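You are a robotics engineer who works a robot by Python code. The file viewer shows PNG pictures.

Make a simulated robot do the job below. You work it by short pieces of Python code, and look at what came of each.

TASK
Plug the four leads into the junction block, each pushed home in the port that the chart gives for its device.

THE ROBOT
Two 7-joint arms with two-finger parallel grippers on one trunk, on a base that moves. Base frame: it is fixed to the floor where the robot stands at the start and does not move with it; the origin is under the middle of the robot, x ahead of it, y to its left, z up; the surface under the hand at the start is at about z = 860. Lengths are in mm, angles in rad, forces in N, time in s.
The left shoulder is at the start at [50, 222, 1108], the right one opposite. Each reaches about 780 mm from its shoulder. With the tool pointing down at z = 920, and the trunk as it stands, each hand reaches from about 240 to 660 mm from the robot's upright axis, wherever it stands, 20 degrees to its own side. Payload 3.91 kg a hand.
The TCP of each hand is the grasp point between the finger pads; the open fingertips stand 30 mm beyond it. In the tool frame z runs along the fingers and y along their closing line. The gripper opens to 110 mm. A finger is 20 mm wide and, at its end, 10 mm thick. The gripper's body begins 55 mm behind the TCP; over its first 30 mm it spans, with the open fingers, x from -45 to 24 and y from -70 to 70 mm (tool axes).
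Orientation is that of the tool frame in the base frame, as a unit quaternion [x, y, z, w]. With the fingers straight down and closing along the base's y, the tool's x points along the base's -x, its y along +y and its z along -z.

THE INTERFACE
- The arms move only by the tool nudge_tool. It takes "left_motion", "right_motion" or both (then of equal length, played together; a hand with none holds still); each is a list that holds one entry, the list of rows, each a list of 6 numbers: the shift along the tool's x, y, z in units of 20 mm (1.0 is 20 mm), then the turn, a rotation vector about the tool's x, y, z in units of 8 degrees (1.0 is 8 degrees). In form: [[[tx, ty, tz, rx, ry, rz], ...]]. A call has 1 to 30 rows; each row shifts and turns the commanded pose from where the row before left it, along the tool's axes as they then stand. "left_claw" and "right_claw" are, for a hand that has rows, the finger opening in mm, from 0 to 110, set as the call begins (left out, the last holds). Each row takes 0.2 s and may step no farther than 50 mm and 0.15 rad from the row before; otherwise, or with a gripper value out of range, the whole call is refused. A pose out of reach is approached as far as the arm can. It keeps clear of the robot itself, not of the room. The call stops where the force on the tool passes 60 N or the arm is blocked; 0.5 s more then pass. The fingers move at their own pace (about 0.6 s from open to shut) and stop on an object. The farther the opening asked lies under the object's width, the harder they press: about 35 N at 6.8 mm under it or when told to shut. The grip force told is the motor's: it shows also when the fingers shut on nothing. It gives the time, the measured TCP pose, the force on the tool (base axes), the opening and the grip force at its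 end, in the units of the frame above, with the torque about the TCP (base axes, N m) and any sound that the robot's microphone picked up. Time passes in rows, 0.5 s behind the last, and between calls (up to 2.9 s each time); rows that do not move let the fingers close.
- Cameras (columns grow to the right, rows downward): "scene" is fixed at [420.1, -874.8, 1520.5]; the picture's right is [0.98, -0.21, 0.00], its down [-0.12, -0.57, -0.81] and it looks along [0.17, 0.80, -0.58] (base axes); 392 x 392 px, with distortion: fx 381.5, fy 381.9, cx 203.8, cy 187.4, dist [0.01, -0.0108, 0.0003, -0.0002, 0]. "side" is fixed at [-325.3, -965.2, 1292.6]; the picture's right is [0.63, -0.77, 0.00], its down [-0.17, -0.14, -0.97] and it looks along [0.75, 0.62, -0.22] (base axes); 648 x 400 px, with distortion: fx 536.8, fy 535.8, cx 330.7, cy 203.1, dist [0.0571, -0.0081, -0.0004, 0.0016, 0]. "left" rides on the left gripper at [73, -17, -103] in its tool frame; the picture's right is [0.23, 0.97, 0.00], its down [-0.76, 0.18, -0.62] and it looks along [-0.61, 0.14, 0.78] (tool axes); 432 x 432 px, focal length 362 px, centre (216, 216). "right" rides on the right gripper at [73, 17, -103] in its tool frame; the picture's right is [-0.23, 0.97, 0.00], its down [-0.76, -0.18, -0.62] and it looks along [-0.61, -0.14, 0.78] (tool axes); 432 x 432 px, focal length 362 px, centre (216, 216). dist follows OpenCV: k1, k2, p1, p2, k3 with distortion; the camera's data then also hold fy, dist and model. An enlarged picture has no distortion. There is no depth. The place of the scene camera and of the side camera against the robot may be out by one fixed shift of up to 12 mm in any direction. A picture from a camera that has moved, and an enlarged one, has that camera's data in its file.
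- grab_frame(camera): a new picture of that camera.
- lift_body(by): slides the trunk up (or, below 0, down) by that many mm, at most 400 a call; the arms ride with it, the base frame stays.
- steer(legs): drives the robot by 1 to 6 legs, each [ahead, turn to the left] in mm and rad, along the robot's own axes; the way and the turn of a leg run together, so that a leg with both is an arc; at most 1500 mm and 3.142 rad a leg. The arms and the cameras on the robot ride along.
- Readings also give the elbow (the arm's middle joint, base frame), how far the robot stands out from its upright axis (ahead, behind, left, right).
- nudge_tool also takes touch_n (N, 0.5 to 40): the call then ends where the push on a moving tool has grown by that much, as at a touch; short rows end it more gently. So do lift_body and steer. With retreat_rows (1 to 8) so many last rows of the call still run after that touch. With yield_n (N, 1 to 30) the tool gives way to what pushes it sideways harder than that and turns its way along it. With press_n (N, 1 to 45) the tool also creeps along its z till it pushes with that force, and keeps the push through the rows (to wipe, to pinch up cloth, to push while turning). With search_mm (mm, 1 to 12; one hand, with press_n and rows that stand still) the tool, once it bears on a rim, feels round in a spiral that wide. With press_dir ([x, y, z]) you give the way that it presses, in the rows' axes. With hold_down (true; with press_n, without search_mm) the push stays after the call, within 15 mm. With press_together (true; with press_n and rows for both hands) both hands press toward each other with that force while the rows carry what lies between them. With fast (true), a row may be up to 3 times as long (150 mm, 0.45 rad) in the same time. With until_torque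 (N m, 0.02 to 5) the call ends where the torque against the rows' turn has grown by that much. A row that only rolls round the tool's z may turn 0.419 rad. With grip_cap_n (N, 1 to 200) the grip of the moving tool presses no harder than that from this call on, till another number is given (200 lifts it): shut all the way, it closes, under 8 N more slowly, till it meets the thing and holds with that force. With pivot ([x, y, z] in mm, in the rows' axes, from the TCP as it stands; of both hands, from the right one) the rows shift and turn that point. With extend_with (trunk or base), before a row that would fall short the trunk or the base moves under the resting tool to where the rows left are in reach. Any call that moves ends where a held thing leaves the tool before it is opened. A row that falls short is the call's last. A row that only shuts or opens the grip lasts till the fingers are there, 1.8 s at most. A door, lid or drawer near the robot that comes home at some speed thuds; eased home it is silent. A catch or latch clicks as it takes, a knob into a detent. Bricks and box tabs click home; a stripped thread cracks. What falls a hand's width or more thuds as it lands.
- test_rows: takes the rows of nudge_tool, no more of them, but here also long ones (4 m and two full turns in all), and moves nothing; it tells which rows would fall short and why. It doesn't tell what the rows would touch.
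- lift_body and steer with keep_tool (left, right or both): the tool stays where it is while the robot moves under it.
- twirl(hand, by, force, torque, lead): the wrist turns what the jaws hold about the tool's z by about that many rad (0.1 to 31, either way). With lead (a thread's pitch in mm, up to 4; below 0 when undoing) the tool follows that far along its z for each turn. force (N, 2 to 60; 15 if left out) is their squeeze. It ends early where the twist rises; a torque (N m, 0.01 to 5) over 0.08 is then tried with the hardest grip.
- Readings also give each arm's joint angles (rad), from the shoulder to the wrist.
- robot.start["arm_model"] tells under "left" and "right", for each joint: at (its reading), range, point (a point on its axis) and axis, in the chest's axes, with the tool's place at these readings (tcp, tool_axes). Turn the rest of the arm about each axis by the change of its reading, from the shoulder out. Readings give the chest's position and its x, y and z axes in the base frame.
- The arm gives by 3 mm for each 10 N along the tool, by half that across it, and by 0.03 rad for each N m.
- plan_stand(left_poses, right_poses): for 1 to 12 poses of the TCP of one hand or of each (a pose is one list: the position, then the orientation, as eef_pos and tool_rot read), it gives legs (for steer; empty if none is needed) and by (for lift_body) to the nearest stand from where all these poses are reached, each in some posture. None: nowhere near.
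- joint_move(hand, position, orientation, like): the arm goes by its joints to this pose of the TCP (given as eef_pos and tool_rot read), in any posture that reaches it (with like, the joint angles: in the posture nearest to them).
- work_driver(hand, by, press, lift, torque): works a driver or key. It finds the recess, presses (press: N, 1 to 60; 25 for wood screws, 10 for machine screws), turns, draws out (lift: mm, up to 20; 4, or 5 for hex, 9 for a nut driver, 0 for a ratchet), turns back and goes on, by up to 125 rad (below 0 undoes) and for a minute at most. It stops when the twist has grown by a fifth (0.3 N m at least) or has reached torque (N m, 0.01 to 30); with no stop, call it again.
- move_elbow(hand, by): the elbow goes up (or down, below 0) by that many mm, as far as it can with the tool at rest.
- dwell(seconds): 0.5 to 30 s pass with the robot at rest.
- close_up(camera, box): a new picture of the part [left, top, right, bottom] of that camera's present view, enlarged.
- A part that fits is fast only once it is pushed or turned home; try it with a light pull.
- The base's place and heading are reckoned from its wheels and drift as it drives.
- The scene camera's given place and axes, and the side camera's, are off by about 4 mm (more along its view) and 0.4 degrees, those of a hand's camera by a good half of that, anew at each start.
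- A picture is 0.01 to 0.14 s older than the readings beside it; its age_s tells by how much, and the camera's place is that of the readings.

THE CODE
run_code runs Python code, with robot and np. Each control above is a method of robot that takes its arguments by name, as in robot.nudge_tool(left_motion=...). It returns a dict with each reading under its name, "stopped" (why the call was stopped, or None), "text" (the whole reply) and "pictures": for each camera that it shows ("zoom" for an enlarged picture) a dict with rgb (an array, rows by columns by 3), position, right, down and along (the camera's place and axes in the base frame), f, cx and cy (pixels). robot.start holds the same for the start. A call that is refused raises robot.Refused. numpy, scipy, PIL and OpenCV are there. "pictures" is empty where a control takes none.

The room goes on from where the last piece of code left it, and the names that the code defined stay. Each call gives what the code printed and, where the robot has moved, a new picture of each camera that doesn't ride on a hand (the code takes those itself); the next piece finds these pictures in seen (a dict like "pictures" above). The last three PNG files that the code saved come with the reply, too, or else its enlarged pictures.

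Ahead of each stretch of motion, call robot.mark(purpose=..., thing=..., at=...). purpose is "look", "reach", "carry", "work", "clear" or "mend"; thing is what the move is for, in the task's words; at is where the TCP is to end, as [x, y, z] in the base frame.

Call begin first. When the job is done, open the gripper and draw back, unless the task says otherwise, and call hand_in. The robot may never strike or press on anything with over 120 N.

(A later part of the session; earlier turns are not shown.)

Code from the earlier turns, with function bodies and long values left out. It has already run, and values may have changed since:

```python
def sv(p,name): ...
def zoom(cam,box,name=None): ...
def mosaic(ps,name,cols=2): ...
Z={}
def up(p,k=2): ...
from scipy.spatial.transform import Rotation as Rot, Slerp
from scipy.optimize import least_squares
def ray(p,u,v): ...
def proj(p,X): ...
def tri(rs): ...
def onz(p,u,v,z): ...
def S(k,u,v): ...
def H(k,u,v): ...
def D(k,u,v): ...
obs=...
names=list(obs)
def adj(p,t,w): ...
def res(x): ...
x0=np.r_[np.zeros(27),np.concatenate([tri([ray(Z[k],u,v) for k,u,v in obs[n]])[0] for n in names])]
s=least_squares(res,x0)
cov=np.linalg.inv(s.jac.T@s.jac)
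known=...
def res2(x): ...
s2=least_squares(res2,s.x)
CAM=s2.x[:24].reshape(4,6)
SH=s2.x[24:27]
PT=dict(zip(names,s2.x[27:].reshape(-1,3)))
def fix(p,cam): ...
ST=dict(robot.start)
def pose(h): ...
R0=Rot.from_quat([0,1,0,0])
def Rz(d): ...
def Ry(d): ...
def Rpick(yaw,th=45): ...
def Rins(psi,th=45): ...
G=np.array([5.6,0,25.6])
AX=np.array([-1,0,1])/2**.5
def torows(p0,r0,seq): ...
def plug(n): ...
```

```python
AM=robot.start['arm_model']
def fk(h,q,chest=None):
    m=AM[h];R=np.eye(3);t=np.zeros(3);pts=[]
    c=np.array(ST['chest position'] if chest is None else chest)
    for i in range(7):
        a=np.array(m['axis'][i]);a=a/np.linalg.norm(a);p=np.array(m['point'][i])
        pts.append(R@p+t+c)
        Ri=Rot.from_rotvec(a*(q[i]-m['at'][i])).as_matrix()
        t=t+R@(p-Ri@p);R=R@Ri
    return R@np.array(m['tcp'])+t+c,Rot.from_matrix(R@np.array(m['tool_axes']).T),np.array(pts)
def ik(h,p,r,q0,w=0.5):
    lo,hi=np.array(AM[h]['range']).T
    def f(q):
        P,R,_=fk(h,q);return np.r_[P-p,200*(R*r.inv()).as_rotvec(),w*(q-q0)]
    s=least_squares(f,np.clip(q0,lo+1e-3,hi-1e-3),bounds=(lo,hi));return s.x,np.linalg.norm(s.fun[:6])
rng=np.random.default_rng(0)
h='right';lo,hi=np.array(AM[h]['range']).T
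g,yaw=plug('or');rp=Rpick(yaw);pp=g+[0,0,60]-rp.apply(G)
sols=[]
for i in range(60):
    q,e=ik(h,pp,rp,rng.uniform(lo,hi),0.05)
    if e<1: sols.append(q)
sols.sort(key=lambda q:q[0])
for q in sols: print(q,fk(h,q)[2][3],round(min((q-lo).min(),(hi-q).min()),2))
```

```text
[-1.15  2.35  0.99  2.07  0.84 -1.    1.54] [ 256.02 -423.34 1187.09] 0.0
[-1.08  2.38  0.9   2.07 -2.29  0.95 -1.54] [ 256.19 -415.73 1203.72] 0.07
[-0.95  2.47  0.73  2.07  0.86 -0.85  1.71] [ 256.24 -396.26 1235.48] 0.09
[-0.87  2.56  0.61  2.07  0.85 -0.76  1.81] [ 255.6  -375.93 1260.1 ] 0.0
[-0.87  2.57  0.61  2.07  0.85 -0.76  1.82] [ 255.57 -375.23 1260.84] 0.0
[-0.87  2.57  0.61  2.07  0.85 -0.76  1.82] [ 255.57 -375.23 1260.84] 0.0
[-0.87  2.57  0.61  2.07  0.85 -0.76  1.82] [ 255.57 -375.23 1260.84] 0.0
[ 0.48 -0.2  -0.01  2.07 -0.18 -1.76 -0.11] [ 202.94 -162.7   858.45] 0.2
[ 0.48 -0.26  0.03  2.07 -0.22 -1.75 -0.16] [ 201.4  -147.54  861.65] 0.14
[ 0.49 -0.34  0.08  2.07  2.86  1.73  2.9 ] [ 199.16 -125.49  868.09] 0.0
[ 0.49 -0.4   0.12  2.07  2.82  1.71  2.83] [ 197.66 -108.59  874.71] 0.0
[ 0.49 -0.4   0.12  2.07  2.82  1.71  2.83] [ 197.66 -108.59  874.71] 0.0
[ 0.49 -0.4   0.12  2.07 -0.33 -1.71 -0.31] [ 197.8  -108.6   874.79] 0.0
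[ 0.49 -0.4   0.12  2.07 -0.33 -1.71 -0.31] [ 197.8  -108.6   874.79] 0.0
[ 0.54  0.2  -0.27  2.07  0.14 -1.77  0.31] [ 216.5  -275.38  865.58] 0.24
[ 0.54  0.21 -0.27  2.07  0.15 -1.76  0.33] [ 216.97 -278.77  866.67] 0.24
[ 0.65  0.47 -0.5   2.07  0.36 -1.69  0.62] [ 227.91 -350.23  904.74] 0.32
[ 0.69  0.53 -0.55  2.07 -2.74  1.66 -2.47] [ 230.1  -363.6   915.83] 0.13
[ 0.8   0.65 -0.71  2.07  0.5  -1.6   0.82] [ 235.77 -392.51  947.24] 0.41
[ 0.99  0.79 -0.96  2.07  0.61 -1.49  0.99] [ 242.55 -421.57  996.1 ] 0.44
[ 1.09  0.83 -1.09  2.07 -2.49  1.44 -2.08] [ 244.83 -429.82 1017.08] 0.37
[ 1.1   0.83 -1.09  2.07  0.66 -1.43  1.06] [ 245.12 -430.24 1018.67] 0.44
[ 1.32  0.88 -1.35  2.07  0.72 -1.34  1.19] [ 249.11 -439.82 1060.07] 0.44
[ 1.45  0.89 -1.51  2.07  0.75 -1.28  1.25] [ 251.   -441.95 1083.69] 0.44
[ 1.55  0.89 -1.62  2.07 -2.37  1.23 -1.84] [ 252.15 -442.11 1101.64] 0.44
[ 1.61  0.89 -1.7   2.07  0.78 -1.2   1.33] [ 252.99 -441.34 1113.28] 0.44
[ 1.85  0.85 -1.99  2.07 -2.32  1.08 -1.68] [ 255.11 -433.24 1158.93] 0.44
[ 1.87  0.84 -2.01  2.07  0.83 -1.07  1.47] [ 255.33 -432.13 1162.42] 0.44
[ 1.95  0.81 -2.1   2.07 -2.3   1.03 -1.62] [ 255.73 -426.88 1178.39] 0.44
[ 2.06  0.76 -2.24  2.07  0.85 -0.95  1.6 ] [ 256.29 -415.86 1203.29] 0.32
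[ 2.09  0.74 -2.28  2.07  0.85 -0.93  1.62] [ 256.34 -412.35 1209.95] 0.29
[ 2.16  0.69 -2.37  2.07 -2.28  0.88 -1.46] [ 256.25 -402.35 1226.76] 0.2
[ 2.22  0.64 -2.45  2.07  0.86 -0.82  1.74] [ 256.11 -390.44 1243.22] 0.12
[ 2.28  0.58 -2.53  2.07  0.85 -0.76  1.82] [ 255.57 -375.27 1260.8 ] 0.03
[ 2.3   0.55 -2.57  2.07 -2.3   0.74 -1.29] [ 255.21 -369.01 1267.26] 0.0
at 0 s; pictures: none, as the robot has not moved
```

```python
from scipy.interpolate import CubicSpline, PchipInterpolator
def upd(r,h=None):
    global LAST
    LAST=r
    for k,v in r.items():
        if k not in('pictures','text'):ST[k]=v
    if h:
        p,R=pose(h)
        print('t',r.get('time_s'),'stopped:',r['stopped'],'| tcp',p,'G',p+R.apply(G),'ax',np.round(R.apply(AX),3).tolist(),'F',r.get(h+'_contact_force'),'M',r.get(h+'_moment'),'gap',r.get(h+'_finger_gap'),'grip',r.get(h+'_grasp_force'))
        print('   q',r.get(h+'_joint angles'),'elbow',r.get(h+'_elbow'),'chest',r.get('chest position'))
        ex={k:v for k,v in r.items() if k not in robot.start}
        if ex:print('   ',ex)
    return r
def ease(t):return t*t*(3-2*t)
def bez(P,t):
    P=[np.array(p,float) for p in P]
    while len(P)>1:P=[a*(1-t)+b*t for a,b in zip(P,P[1:])]
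    return P[0]
def path(h,g1,r1,n,via=(),rs=(0,1),rotfn=None,start=None):
    p0,r0=pose(h) if start is None else start;g0=p0+r0.apply(G);w=(r0.inv()*r1).as_rotvec();seq=[]
    for i in range(1,n+1):
        t=i/n;u=np.clip((t-rs[0])/(rs[1]-rs[0]),0,1)
        r=r0*Rot.from_rotvec(w*(.5*u+.5*ease(u))) if rotfn is None else rotfn(u)
        seq.append((bez([g0,*via,g1],.3*t+.7*ease(t))-r.apply(G),r))
    return seq
def run(h,seq,claw=None,test=False,**kw):
    rows=torows(*pose(h),seq);a=np.array(rows)
    if test:
        print('max step',np.linalg.norm(a[:,:3],axis=1).max()*20,np.radians(np.linalg.norm(a[:,3:],axis=1).max()*8))
        t=robot.test_rows(**{h+'_motion':[rows]});print(t['text']);return 'every row' in t['text']
    if claw is not None:kw[h+'_claw']=claw
    return upd(robot.nudge_tool(**{h+'_motion':[rows]},**kw),h)
def mark(pu,th,at):robot.mark(purpose=pu,thing=th,at=[float(v) for v in at])
FULL={c:robot.start['pictures'][c] for c in('scene','side')}
def look(cam,X,k=6):
    p=FULL[cam] if cam in FULL else robot.grab_frame(camera=cam)['pictures'][cam]
    u,v=proj(fix(p,cam) if cam in FULL else p,X);Hh,W=p['rgb'].shape[:2];w,hh=W/k,Hh/k
    l=int(np.clip(u-w/2,0,W-w));t=int(np.clip(v-hh/2,0,Hh-hh))
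    z=zoom(cam,[l,t,l+int(round(w)),t+int(round(hh))])
    return fix(z,cam) if cam in FULL else z
import cv2
def draw(p,pts,k=1):
    im=up(p,k).copy() if k>1 else p['rgb'].copy()
    for X in pts:
        u,v=proj(p,X)*k;cv2.drawMarker(im,(int(u),int(v)),(255,0,255),cv2.MARKER_CROSS,7,1)
    return im
g,yaw=plug('gy');rp=Rpick(yaw)
seq=path('left',g+[0,0,35],rp,14,via=[g+[0,0,110]])
if run('left',seq,test=True):
    mark('reach','clamp sensor lead (grey plug)',seq[-1][0]);run('left',seq,claw=40)
    l=robot.grab_frame(camera='left')['pictures']['left']
    Z['l2']=look('left',g,3);Z['s2']=look('scene',g+[0,0,15]);Z['d2']=look('side',g+[0,0,15]);Z['l2f']=l
    pts=[PT['gy_tip'],PT['gy_end'],g]+[PT['p%d'%i] for i in range(1,7)]+[PT['cnr_near1']]
    mosaic([draw(l,pts,2),draw(Z['l2'],pts,2)],'a.png')
    p,R=pose('left');tips=[p+R.apply([x,y,30]) for x in(-10,10) for y in(-30,-20,20,30)]
    mosaic([draw(Z['s2'],pts+tips,2),draw(Z['d2'],pts+tips,2)[:,250:1050]],'b.png')
```

```text
max step 18.79367858799616 0.07002792133953573
every row is in reach
t 3.3 stopped: None | tcp [531.4  61.5 922.1] G [545.45  60.63 899.99] ax [0.998, -0.059, -0.003] F [-0.9, 0.3, -0.2] M [0.0, -0.02, 0.01] gap 40.0 grip 0.1
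   q [1.602, 0.482, -1.775, 1.861, -2.398, 1.258, -1.613] elbow [324.6, 343.6, 1114.1] chest [0.2, -0.5, 1107.5]
    {"left joints allow a turn about the tool's z of": [1.92, -5.236]}
at 3 s; pictures: scene, side, a.png, b.png
```

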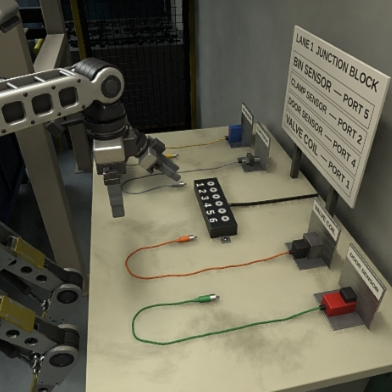

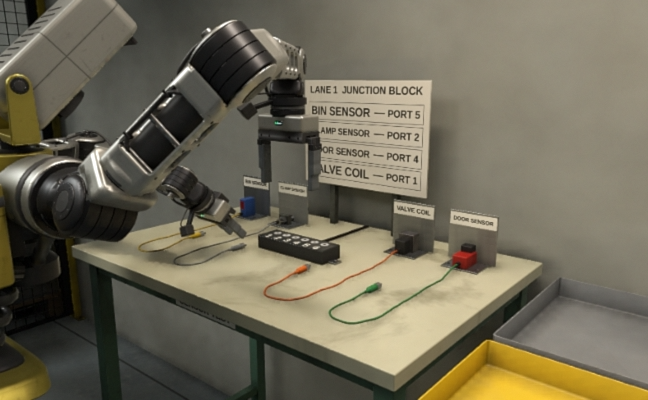

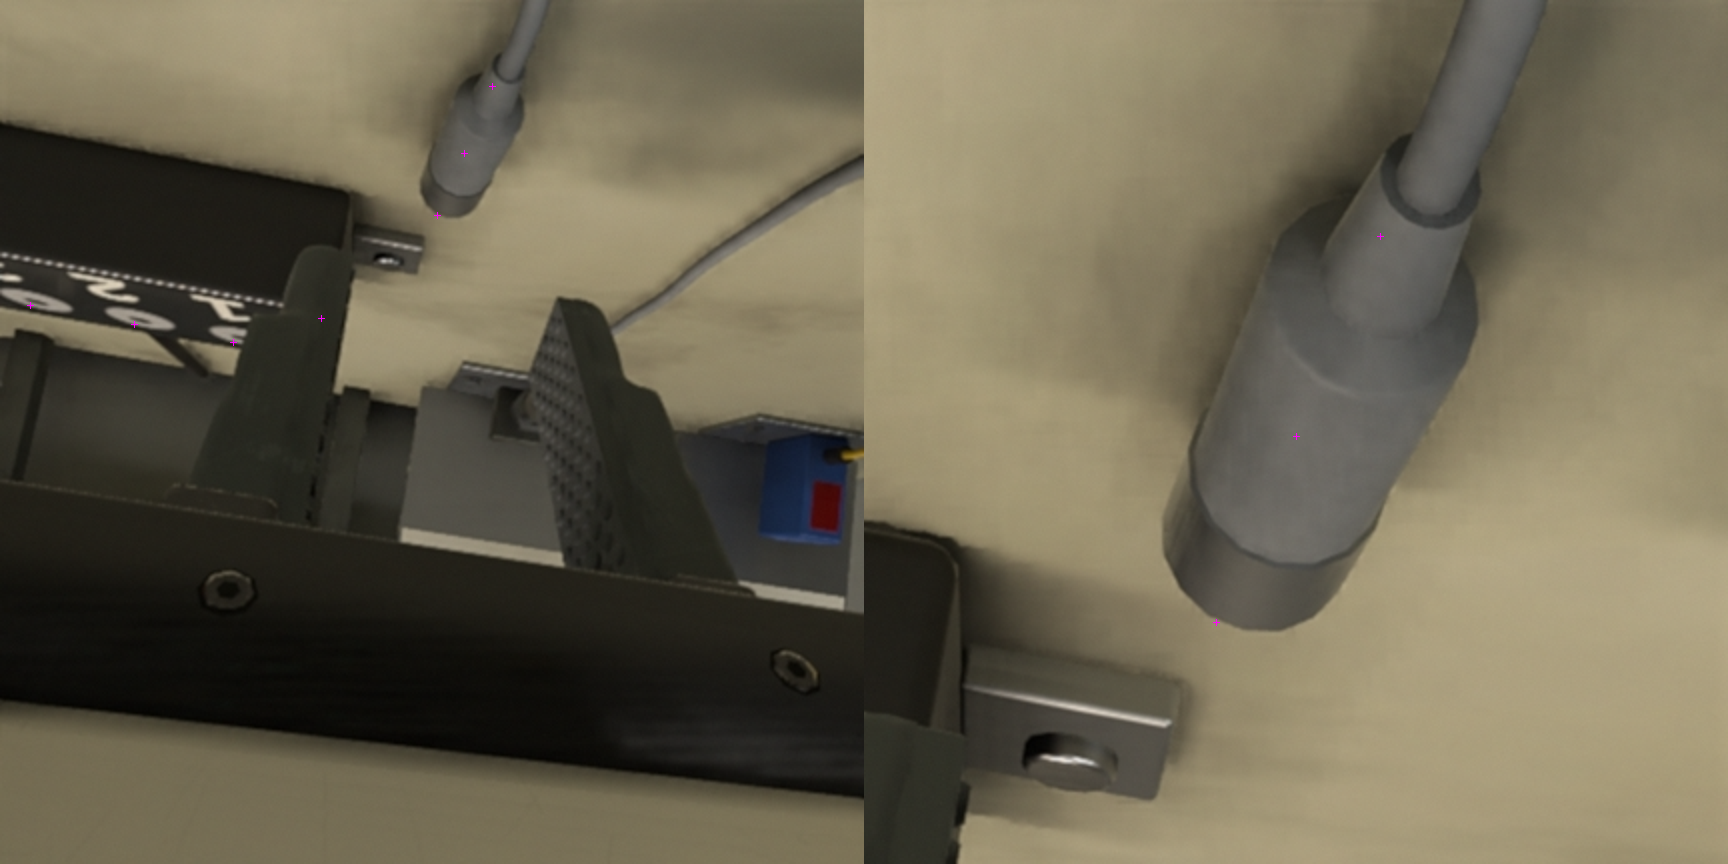

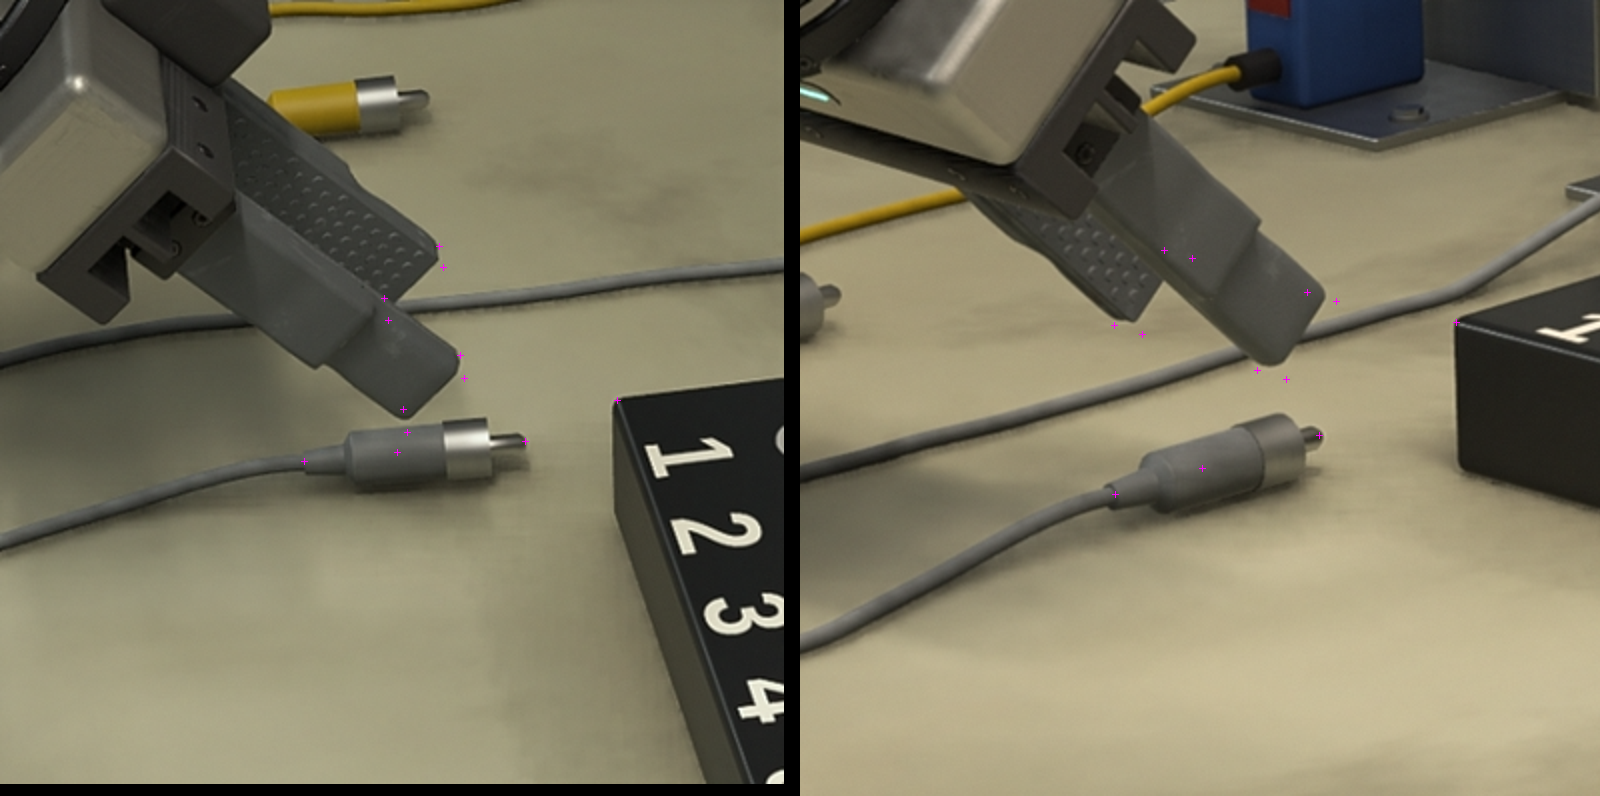

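```python
def onx(p,u,v,x):
    o,d=ray(p,u,v);return o+d*(x-o[0])/d[0]
p,R=pose('left')
print(R.inv().apply(l['position']-p),R.inv().apply(l['along']).round(4).tolist())
print('end',onx(Z['l2'],283,90,521.4),'sleeve',onx(Z['l2'],(1285-864)/2,472/2,556.5))
print('p2',onx(l,137/2,319/2,638.5),'p3',onx(l,30/2,300/2,638.5))
a=look('left',p+R.apply([10,-20,25]),4);b=look('left',p+R.apply([10,20,25]),4)
tips=[p+R.apply([x,y,z]) for x in(-10,10) for y in(-30,-20,20,30) for z in (30,20,10)]
mosaic([draw(a,tips,2),draw(b,tips,2)],'a.png')
print(fk('left',ST['left_joint angles'])[0],p)
```

```text
[  73.65  -17.74 -103.04] [-0.6062, 0.1423, 0.7825]
end [521.4   63.89 863.33] sleeve [556.5   60.6  864.24]
p2 [638.5  -27.49 893.9 ] p3 [638.5  -60.45 894.07]
[530.29  60.32 922.34] [531.4  61.5 922.1]
at 3 s; pictures: a.png
```

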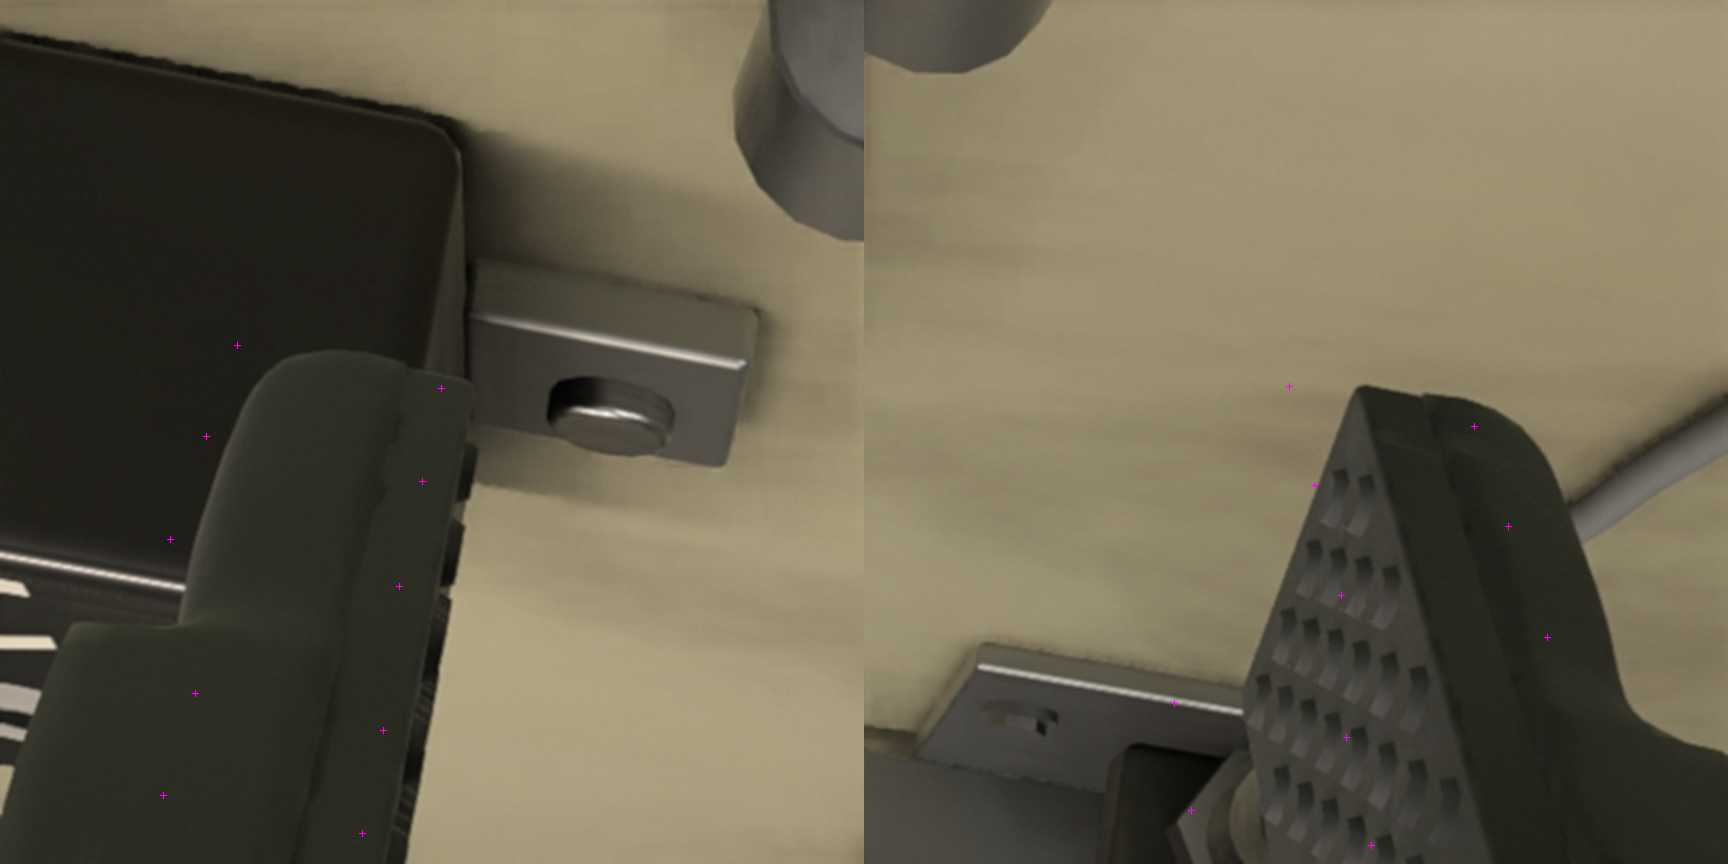

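```python
g,yaw=plug('gy');rp=Rpick(yaw)
seq=path('left',np.array([545.2,60.3,865.5]),rp,9)
mark('reach','clamp sensor lead (grey plug)',seq[-1][0]);r=run('left',seq,claw=32,touch_n=4)
print(r['text'])
def views(h,X,name='a.png',pts=(),k=3):
    a=look(h,X,k);b=look('scene',X);c=look('side',X)
    mosaic([draw(a,pts,2)[40:824,40:824],draw(b,pts,2),draw(c,pts,2)[:784,256:1040]],name,3);return a,b,c
v=views('left',g)
```

```text
t 5.5 stopped: None | tcp [531.6  61.9 889.8] G [545.69  61.02 867.72] ax [0.998, -0.061, -0.001] F [0.9, 0.4, -0.8] M [-0.03, 0.0, 0.01] gap 31.8 grip 0.1
   q [1.541, 0.471, -1.812, 1.831, -2.477, 1.222, -1.578] elbow [322.2, 340.9, 1094.0] chest [0.2, -0.5, 1107.5]
    {"left joints allow a turn about the tool's z of": [1.92, -5.061]}
time_s: 5.5
left_eef_pos: [531.6, 61.9, 889.8]
left_tool_rot: [0.028, 0.924, -0.012, 0.382]
left_contact_force: [0.9, 0.4, -0.8]
left_moment: [-0.03, 0.0, 0.01]
left_finger_gap: 31.8
left_grasp_force: 0.1
left_joint angles: [1.541, 0.471, -1.812, 1.831, -2.477, 1.222, -1.578]
left_elbow: [322.2, 340.9, 1094.0]
right_eef_pos: [390.8, -278.6, 1123.9]
right_tool_rot: [0.0, 1.0, -0.001, -0.001]
right_contact_force: [-0.2, 0.0, -0.9]
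right_moment: [0.02, 0.0, 0.03]
right_finger_gap: 109.9
right_grasp_force: 0.0
right_joint angles: [-0.361, 2.353, 0.641, 1.77, -0.838, 1.552, -2.555]
right_elbow: [142.1, -425.2, 1307.2]
left joints allow a turn about the tool's z of: [1.92, -5.061]
trunk travel left (down, up): [-350.0, 132.0]
robot x, y, heading: [-0.4, -0.5, -0.0]
stands out: [561.0, 293.0, 402.0, 500.0]
chest position: [0.2, -0.5, 1107.5]
chest axes: [[1.0, 0.0, 0.0], [0.0, 1.0, 0.0], [0.0, 0.0, 1.0]]
at 6 s; pictures: scene, side
```

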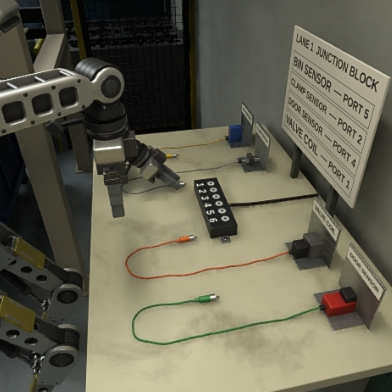

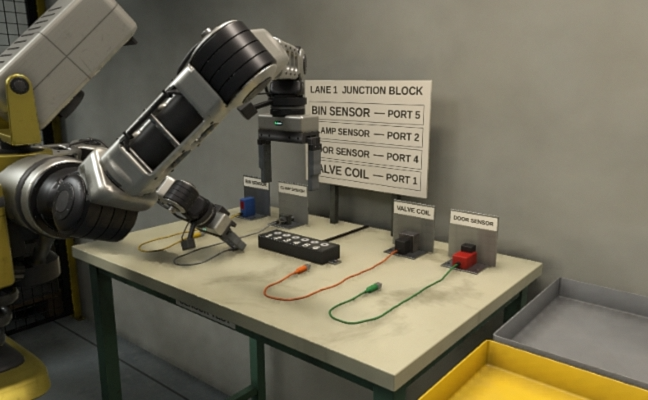

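View /workdir/runs/start0/a.png

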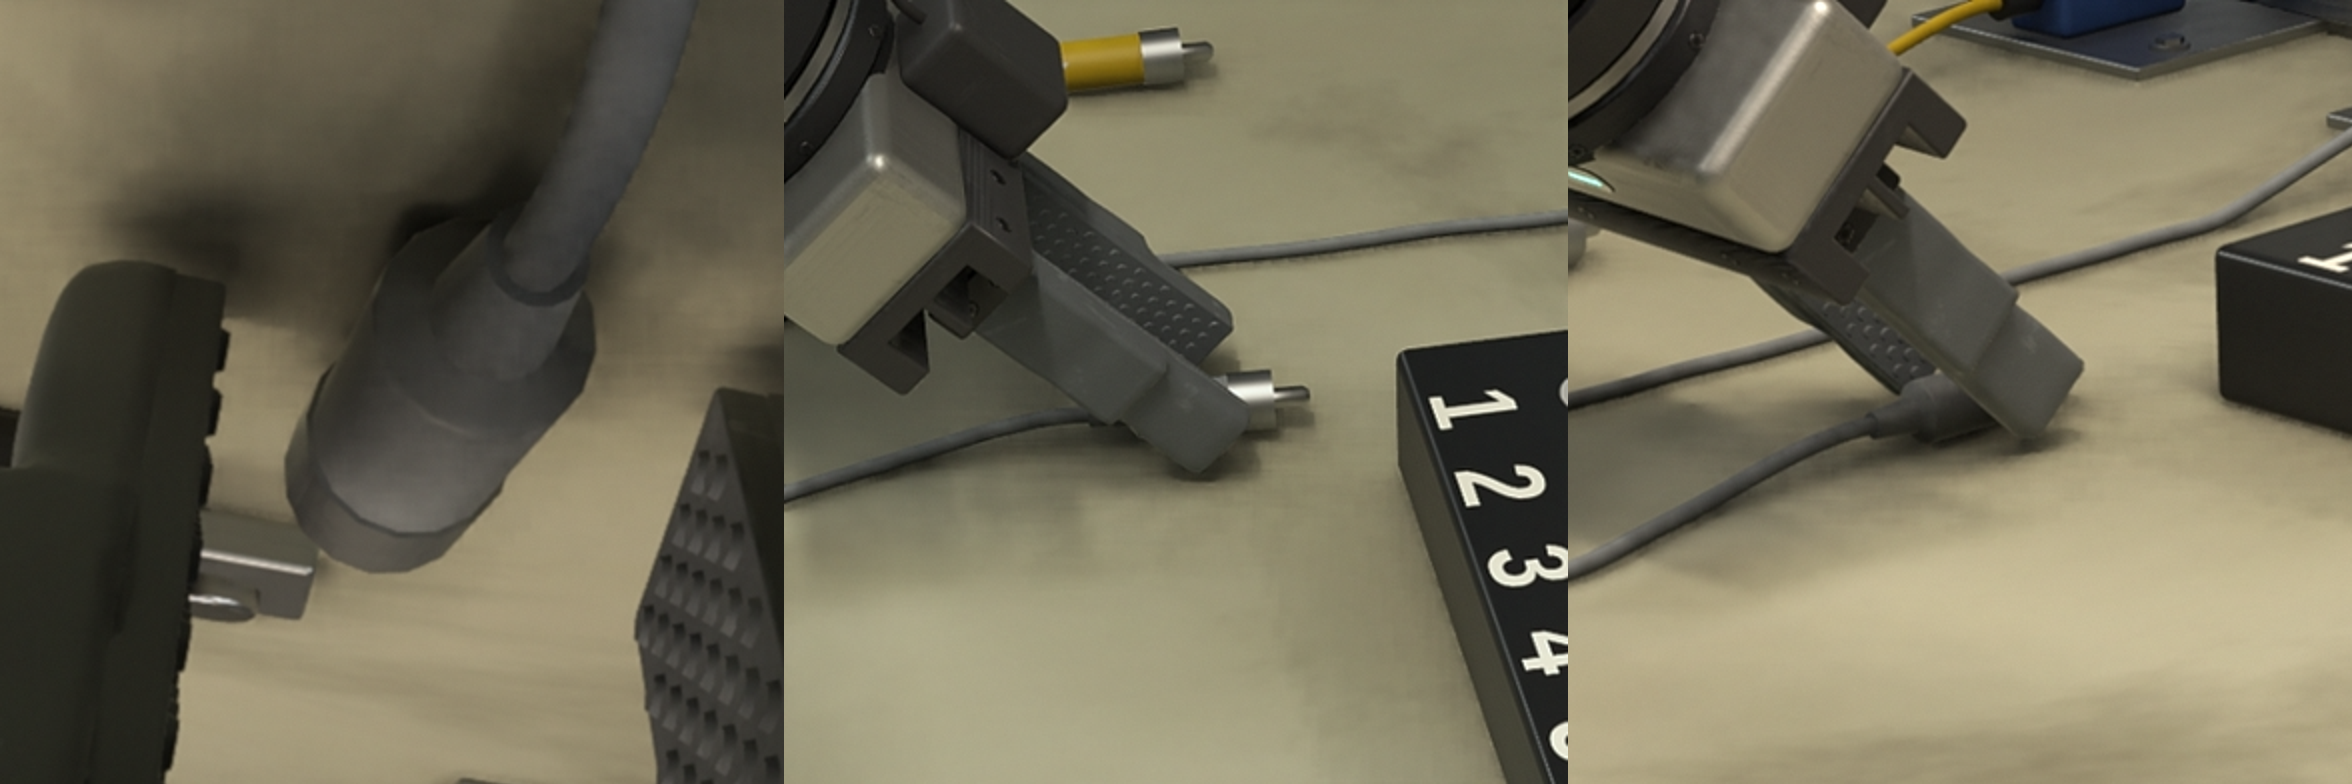

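```python
def rel(h,d,n=1,claw=None,pad=0,**kw):
    p,R=pose(h);seq=[(p+np.array(d,float)*(i+1)/n,R) for i in range(n)];seq+=[seq[-1]]*pad
    return run(h,seq,claw=claw,**kw)
def views(h,X,pts=(),k=3):
    a=look(h,X,k);b=look('scene',X);c=look('side',X);f=robot.grab_frame(camera=h)['pictures'][h]
    mosaic([draw(f,pts,2),draw(a,pts,2)],'a.png');mosaic([draw(b,pts,2),draw(c,pts,2)[:784,256:1040]],'b.png');return a,b,c,f
mark('reach','clamp sensor lead (grey plug)',pose('left')[0]+[0,-0.3,-2])
r=rel('left',[0,-0.3,-2],3,touch_n=3)
if r['stopped'] is None and abs(r['left_contact_force'][2])<3:
    r=rel('left',[0,0,0],1,claw=0)
v=views('left',g)
```

```text
t 6.4 stopped: None | tcp [530.8  60.8 887.8] G [544.89  59.93 865.72] ax [0.998, -0.059, -0.001] F [-0.9, -0.3, 0.2] M [-0.02, -0.07, 0.0] gap 31.8 grip 0.0
   q [1.536, 0.468, -1.813, 1.829, -2.484, 1.222, -1.574] elbow [324.2, 341.0, 1095.8] chest [0.1, -0.5, 1107.5]
    {"left joints allow a turn about the tool's z of": [2.094, -5.061]}
t 7.0 stopped: None | tcp [530.8  61.1 887.8] G [544.89  60.23 865.72] ax [0.998, -0.059, -0.001] F [-0.7, 0.9, 0.4] M [0.02, 0.02, 0.03] gap 12.5 grip 35.2
   q [1.536, 0.469, -1.813, 1.829, -2.484, 1.222, -1.574] elbow [324.2, 341.0, 1095.8] chest [0.2, -0.5, 1107.5]
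    {'left_mean force': [-0.16, 0.37, 0.79], 'right_mean force': [-0.14, -0.03, 0.02], "left joints allow a turn about the tool's z of": [2.094, -5.061]}
at 7 s; pictures: scene, side, a.png, b.png
```

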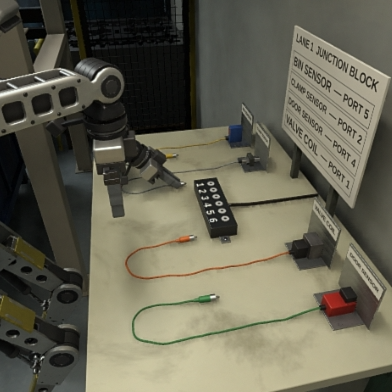

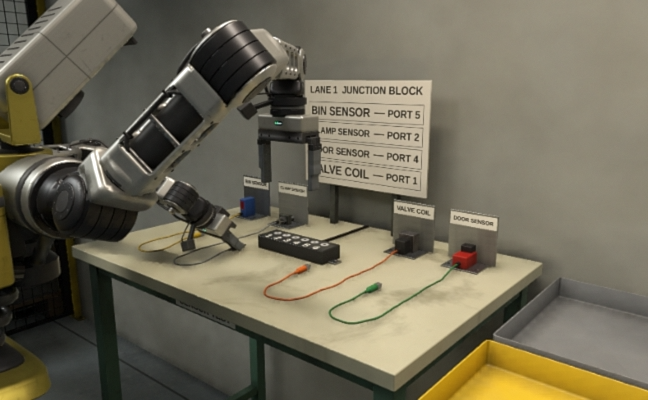

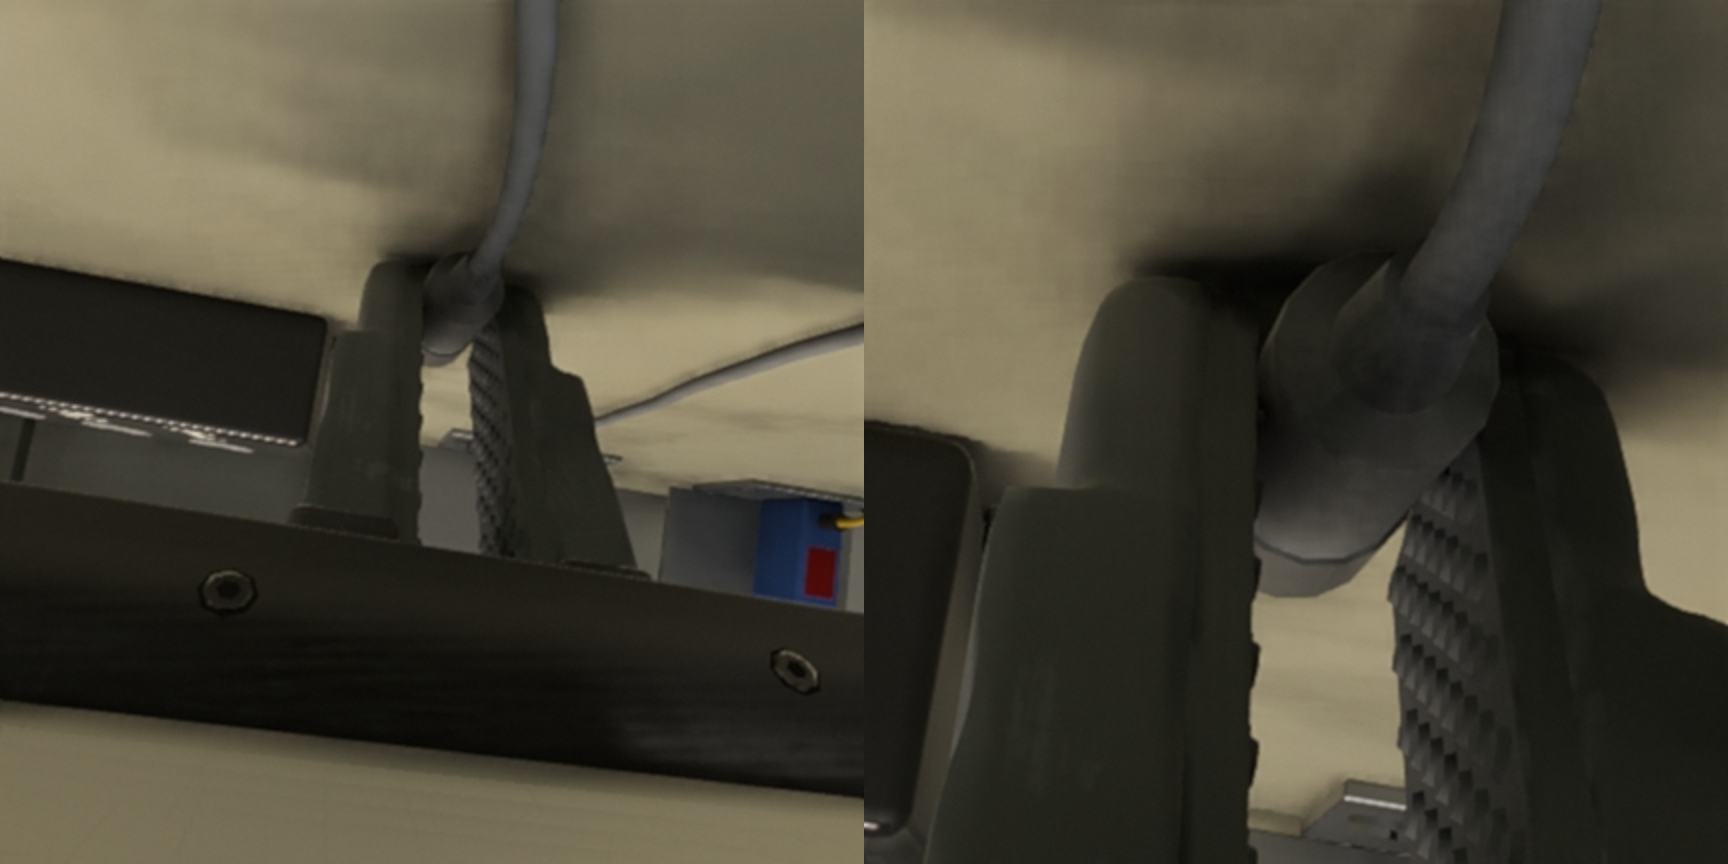

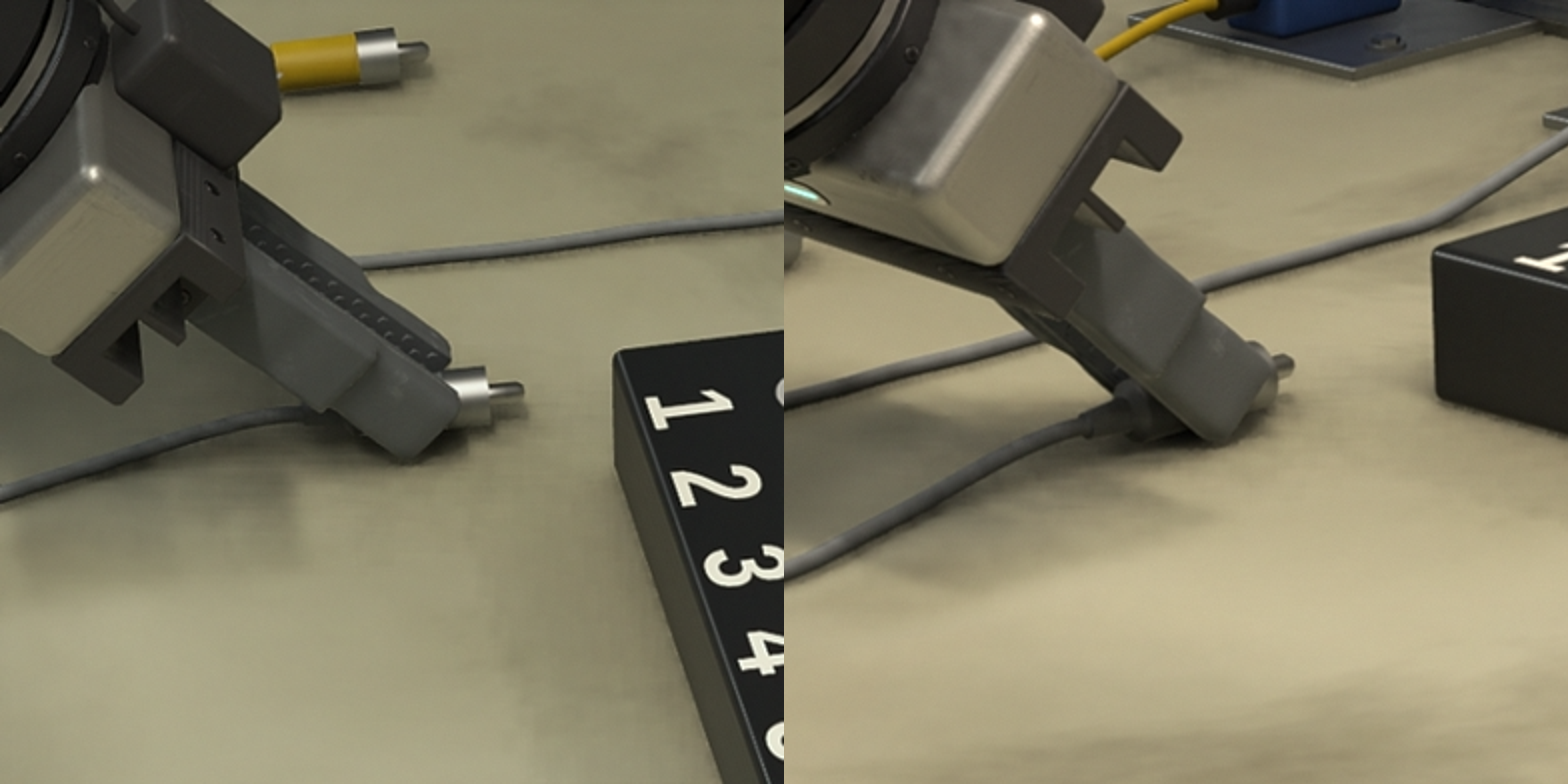

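```python
def handpts(h,gap=15):
    s=-1 if h=='left' else 1
    P=[[x,y,z] for x in(-24,24) for y in(-62,62) for z in(-55,-100)]+[[-45,y,z] for y in(-30,30) for z in(-65,-100)]
    P+=[[x,y*(gap/2+10),30] for x in(-10,10) for y in(-1,1)]
    c=np.array([81,19*s,-113]);P+=[c+23*np.array(d)/np.linalg.norm(d) for d in[(i,j,k) for i in(-1,0,1) for j in(-1,0,1) for k in(-1,0,1) if(i,j,k)!=(0,0,0)]]
    P+=[[48*np.cos(a),48*np.sin(a),z] for a in np.arange(0,6.28,.785) for z in(-130,-190)]
    return np.array(P+[G+32*AX],float)
def clear(h,seq):
    out=[]
    for p,R in seq:
        W=p+R.apply(handpts(h));fl=np.where((W[:,0]>585)&(W[:,0]<670)&(W[:,1]>-200)&(W[:,1]<45),896,859)
        out.append(int((W[:,2]-fl).min()))
    W=np.concatenate([p+R.apply(handpts(h)) for p,R in seq])
    print('clear',out,'x max',W[:,0].max().round(),'y',W[:,1].min().round(),W[:,1].max().round())
p,R=pose('left');g0=p+R.apply(G)
tg=PT['p2']+[0,0,32+9]
seq=path('left',tg,Rins(-70),24,via=[g0+[0,0,110],tg+[-50,0,50]],rs=(0.1,0.92))
clear('left',seq)
if run('left',seq,test=True):
    mark('carry','clamp sensor lead (grey plug) to port 2',seq[-1][0]);run('left',seq+[seq[-1]]*2)
    p,R=pose('left');tip=p+R.apply(G+32*AX)
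    v=views('left',PT['p2']+[0,0,25],[tip,p+R.apply(G-23*AX),PT['p2']])
```

```text
clear [5, 12, 20, 29, 39, 48, 57, 66, 73, 40, 43, 45, 45, 44, 42, 39, 35, 31, 26, 22, 18, 14, 11, 8] x max 682.0 y -44.0 153.0
max step 11.285118792469362 0.148646312531672
every row is in reach
t 12.3 stopped: None | tcp [629.5  -7.8 951.1] G [636.95 -28.52 936.89] ax [0.004, 0.005, -1.0] F [0.3, -0.1, -0.4] M [-0.01, 0.01, -0.02] gap 12.5 grip 35.8
   q [1.342, 0.208, -1.131, 0.899, -1.52, 1.093, -0.703] elbow [339.7, 266.4, 1050.3] chest [0.2, -0.5, 1107.5]
    {'left_mean force': [0.21, 0.17, -0.42], 'right_mean force': [-0.27, 0.02, 0.19], "left joints allow a turn about the tool's z of": [2.269, -3.665]}
at 12 s; pictures: scene, side, a.png, b.png
```

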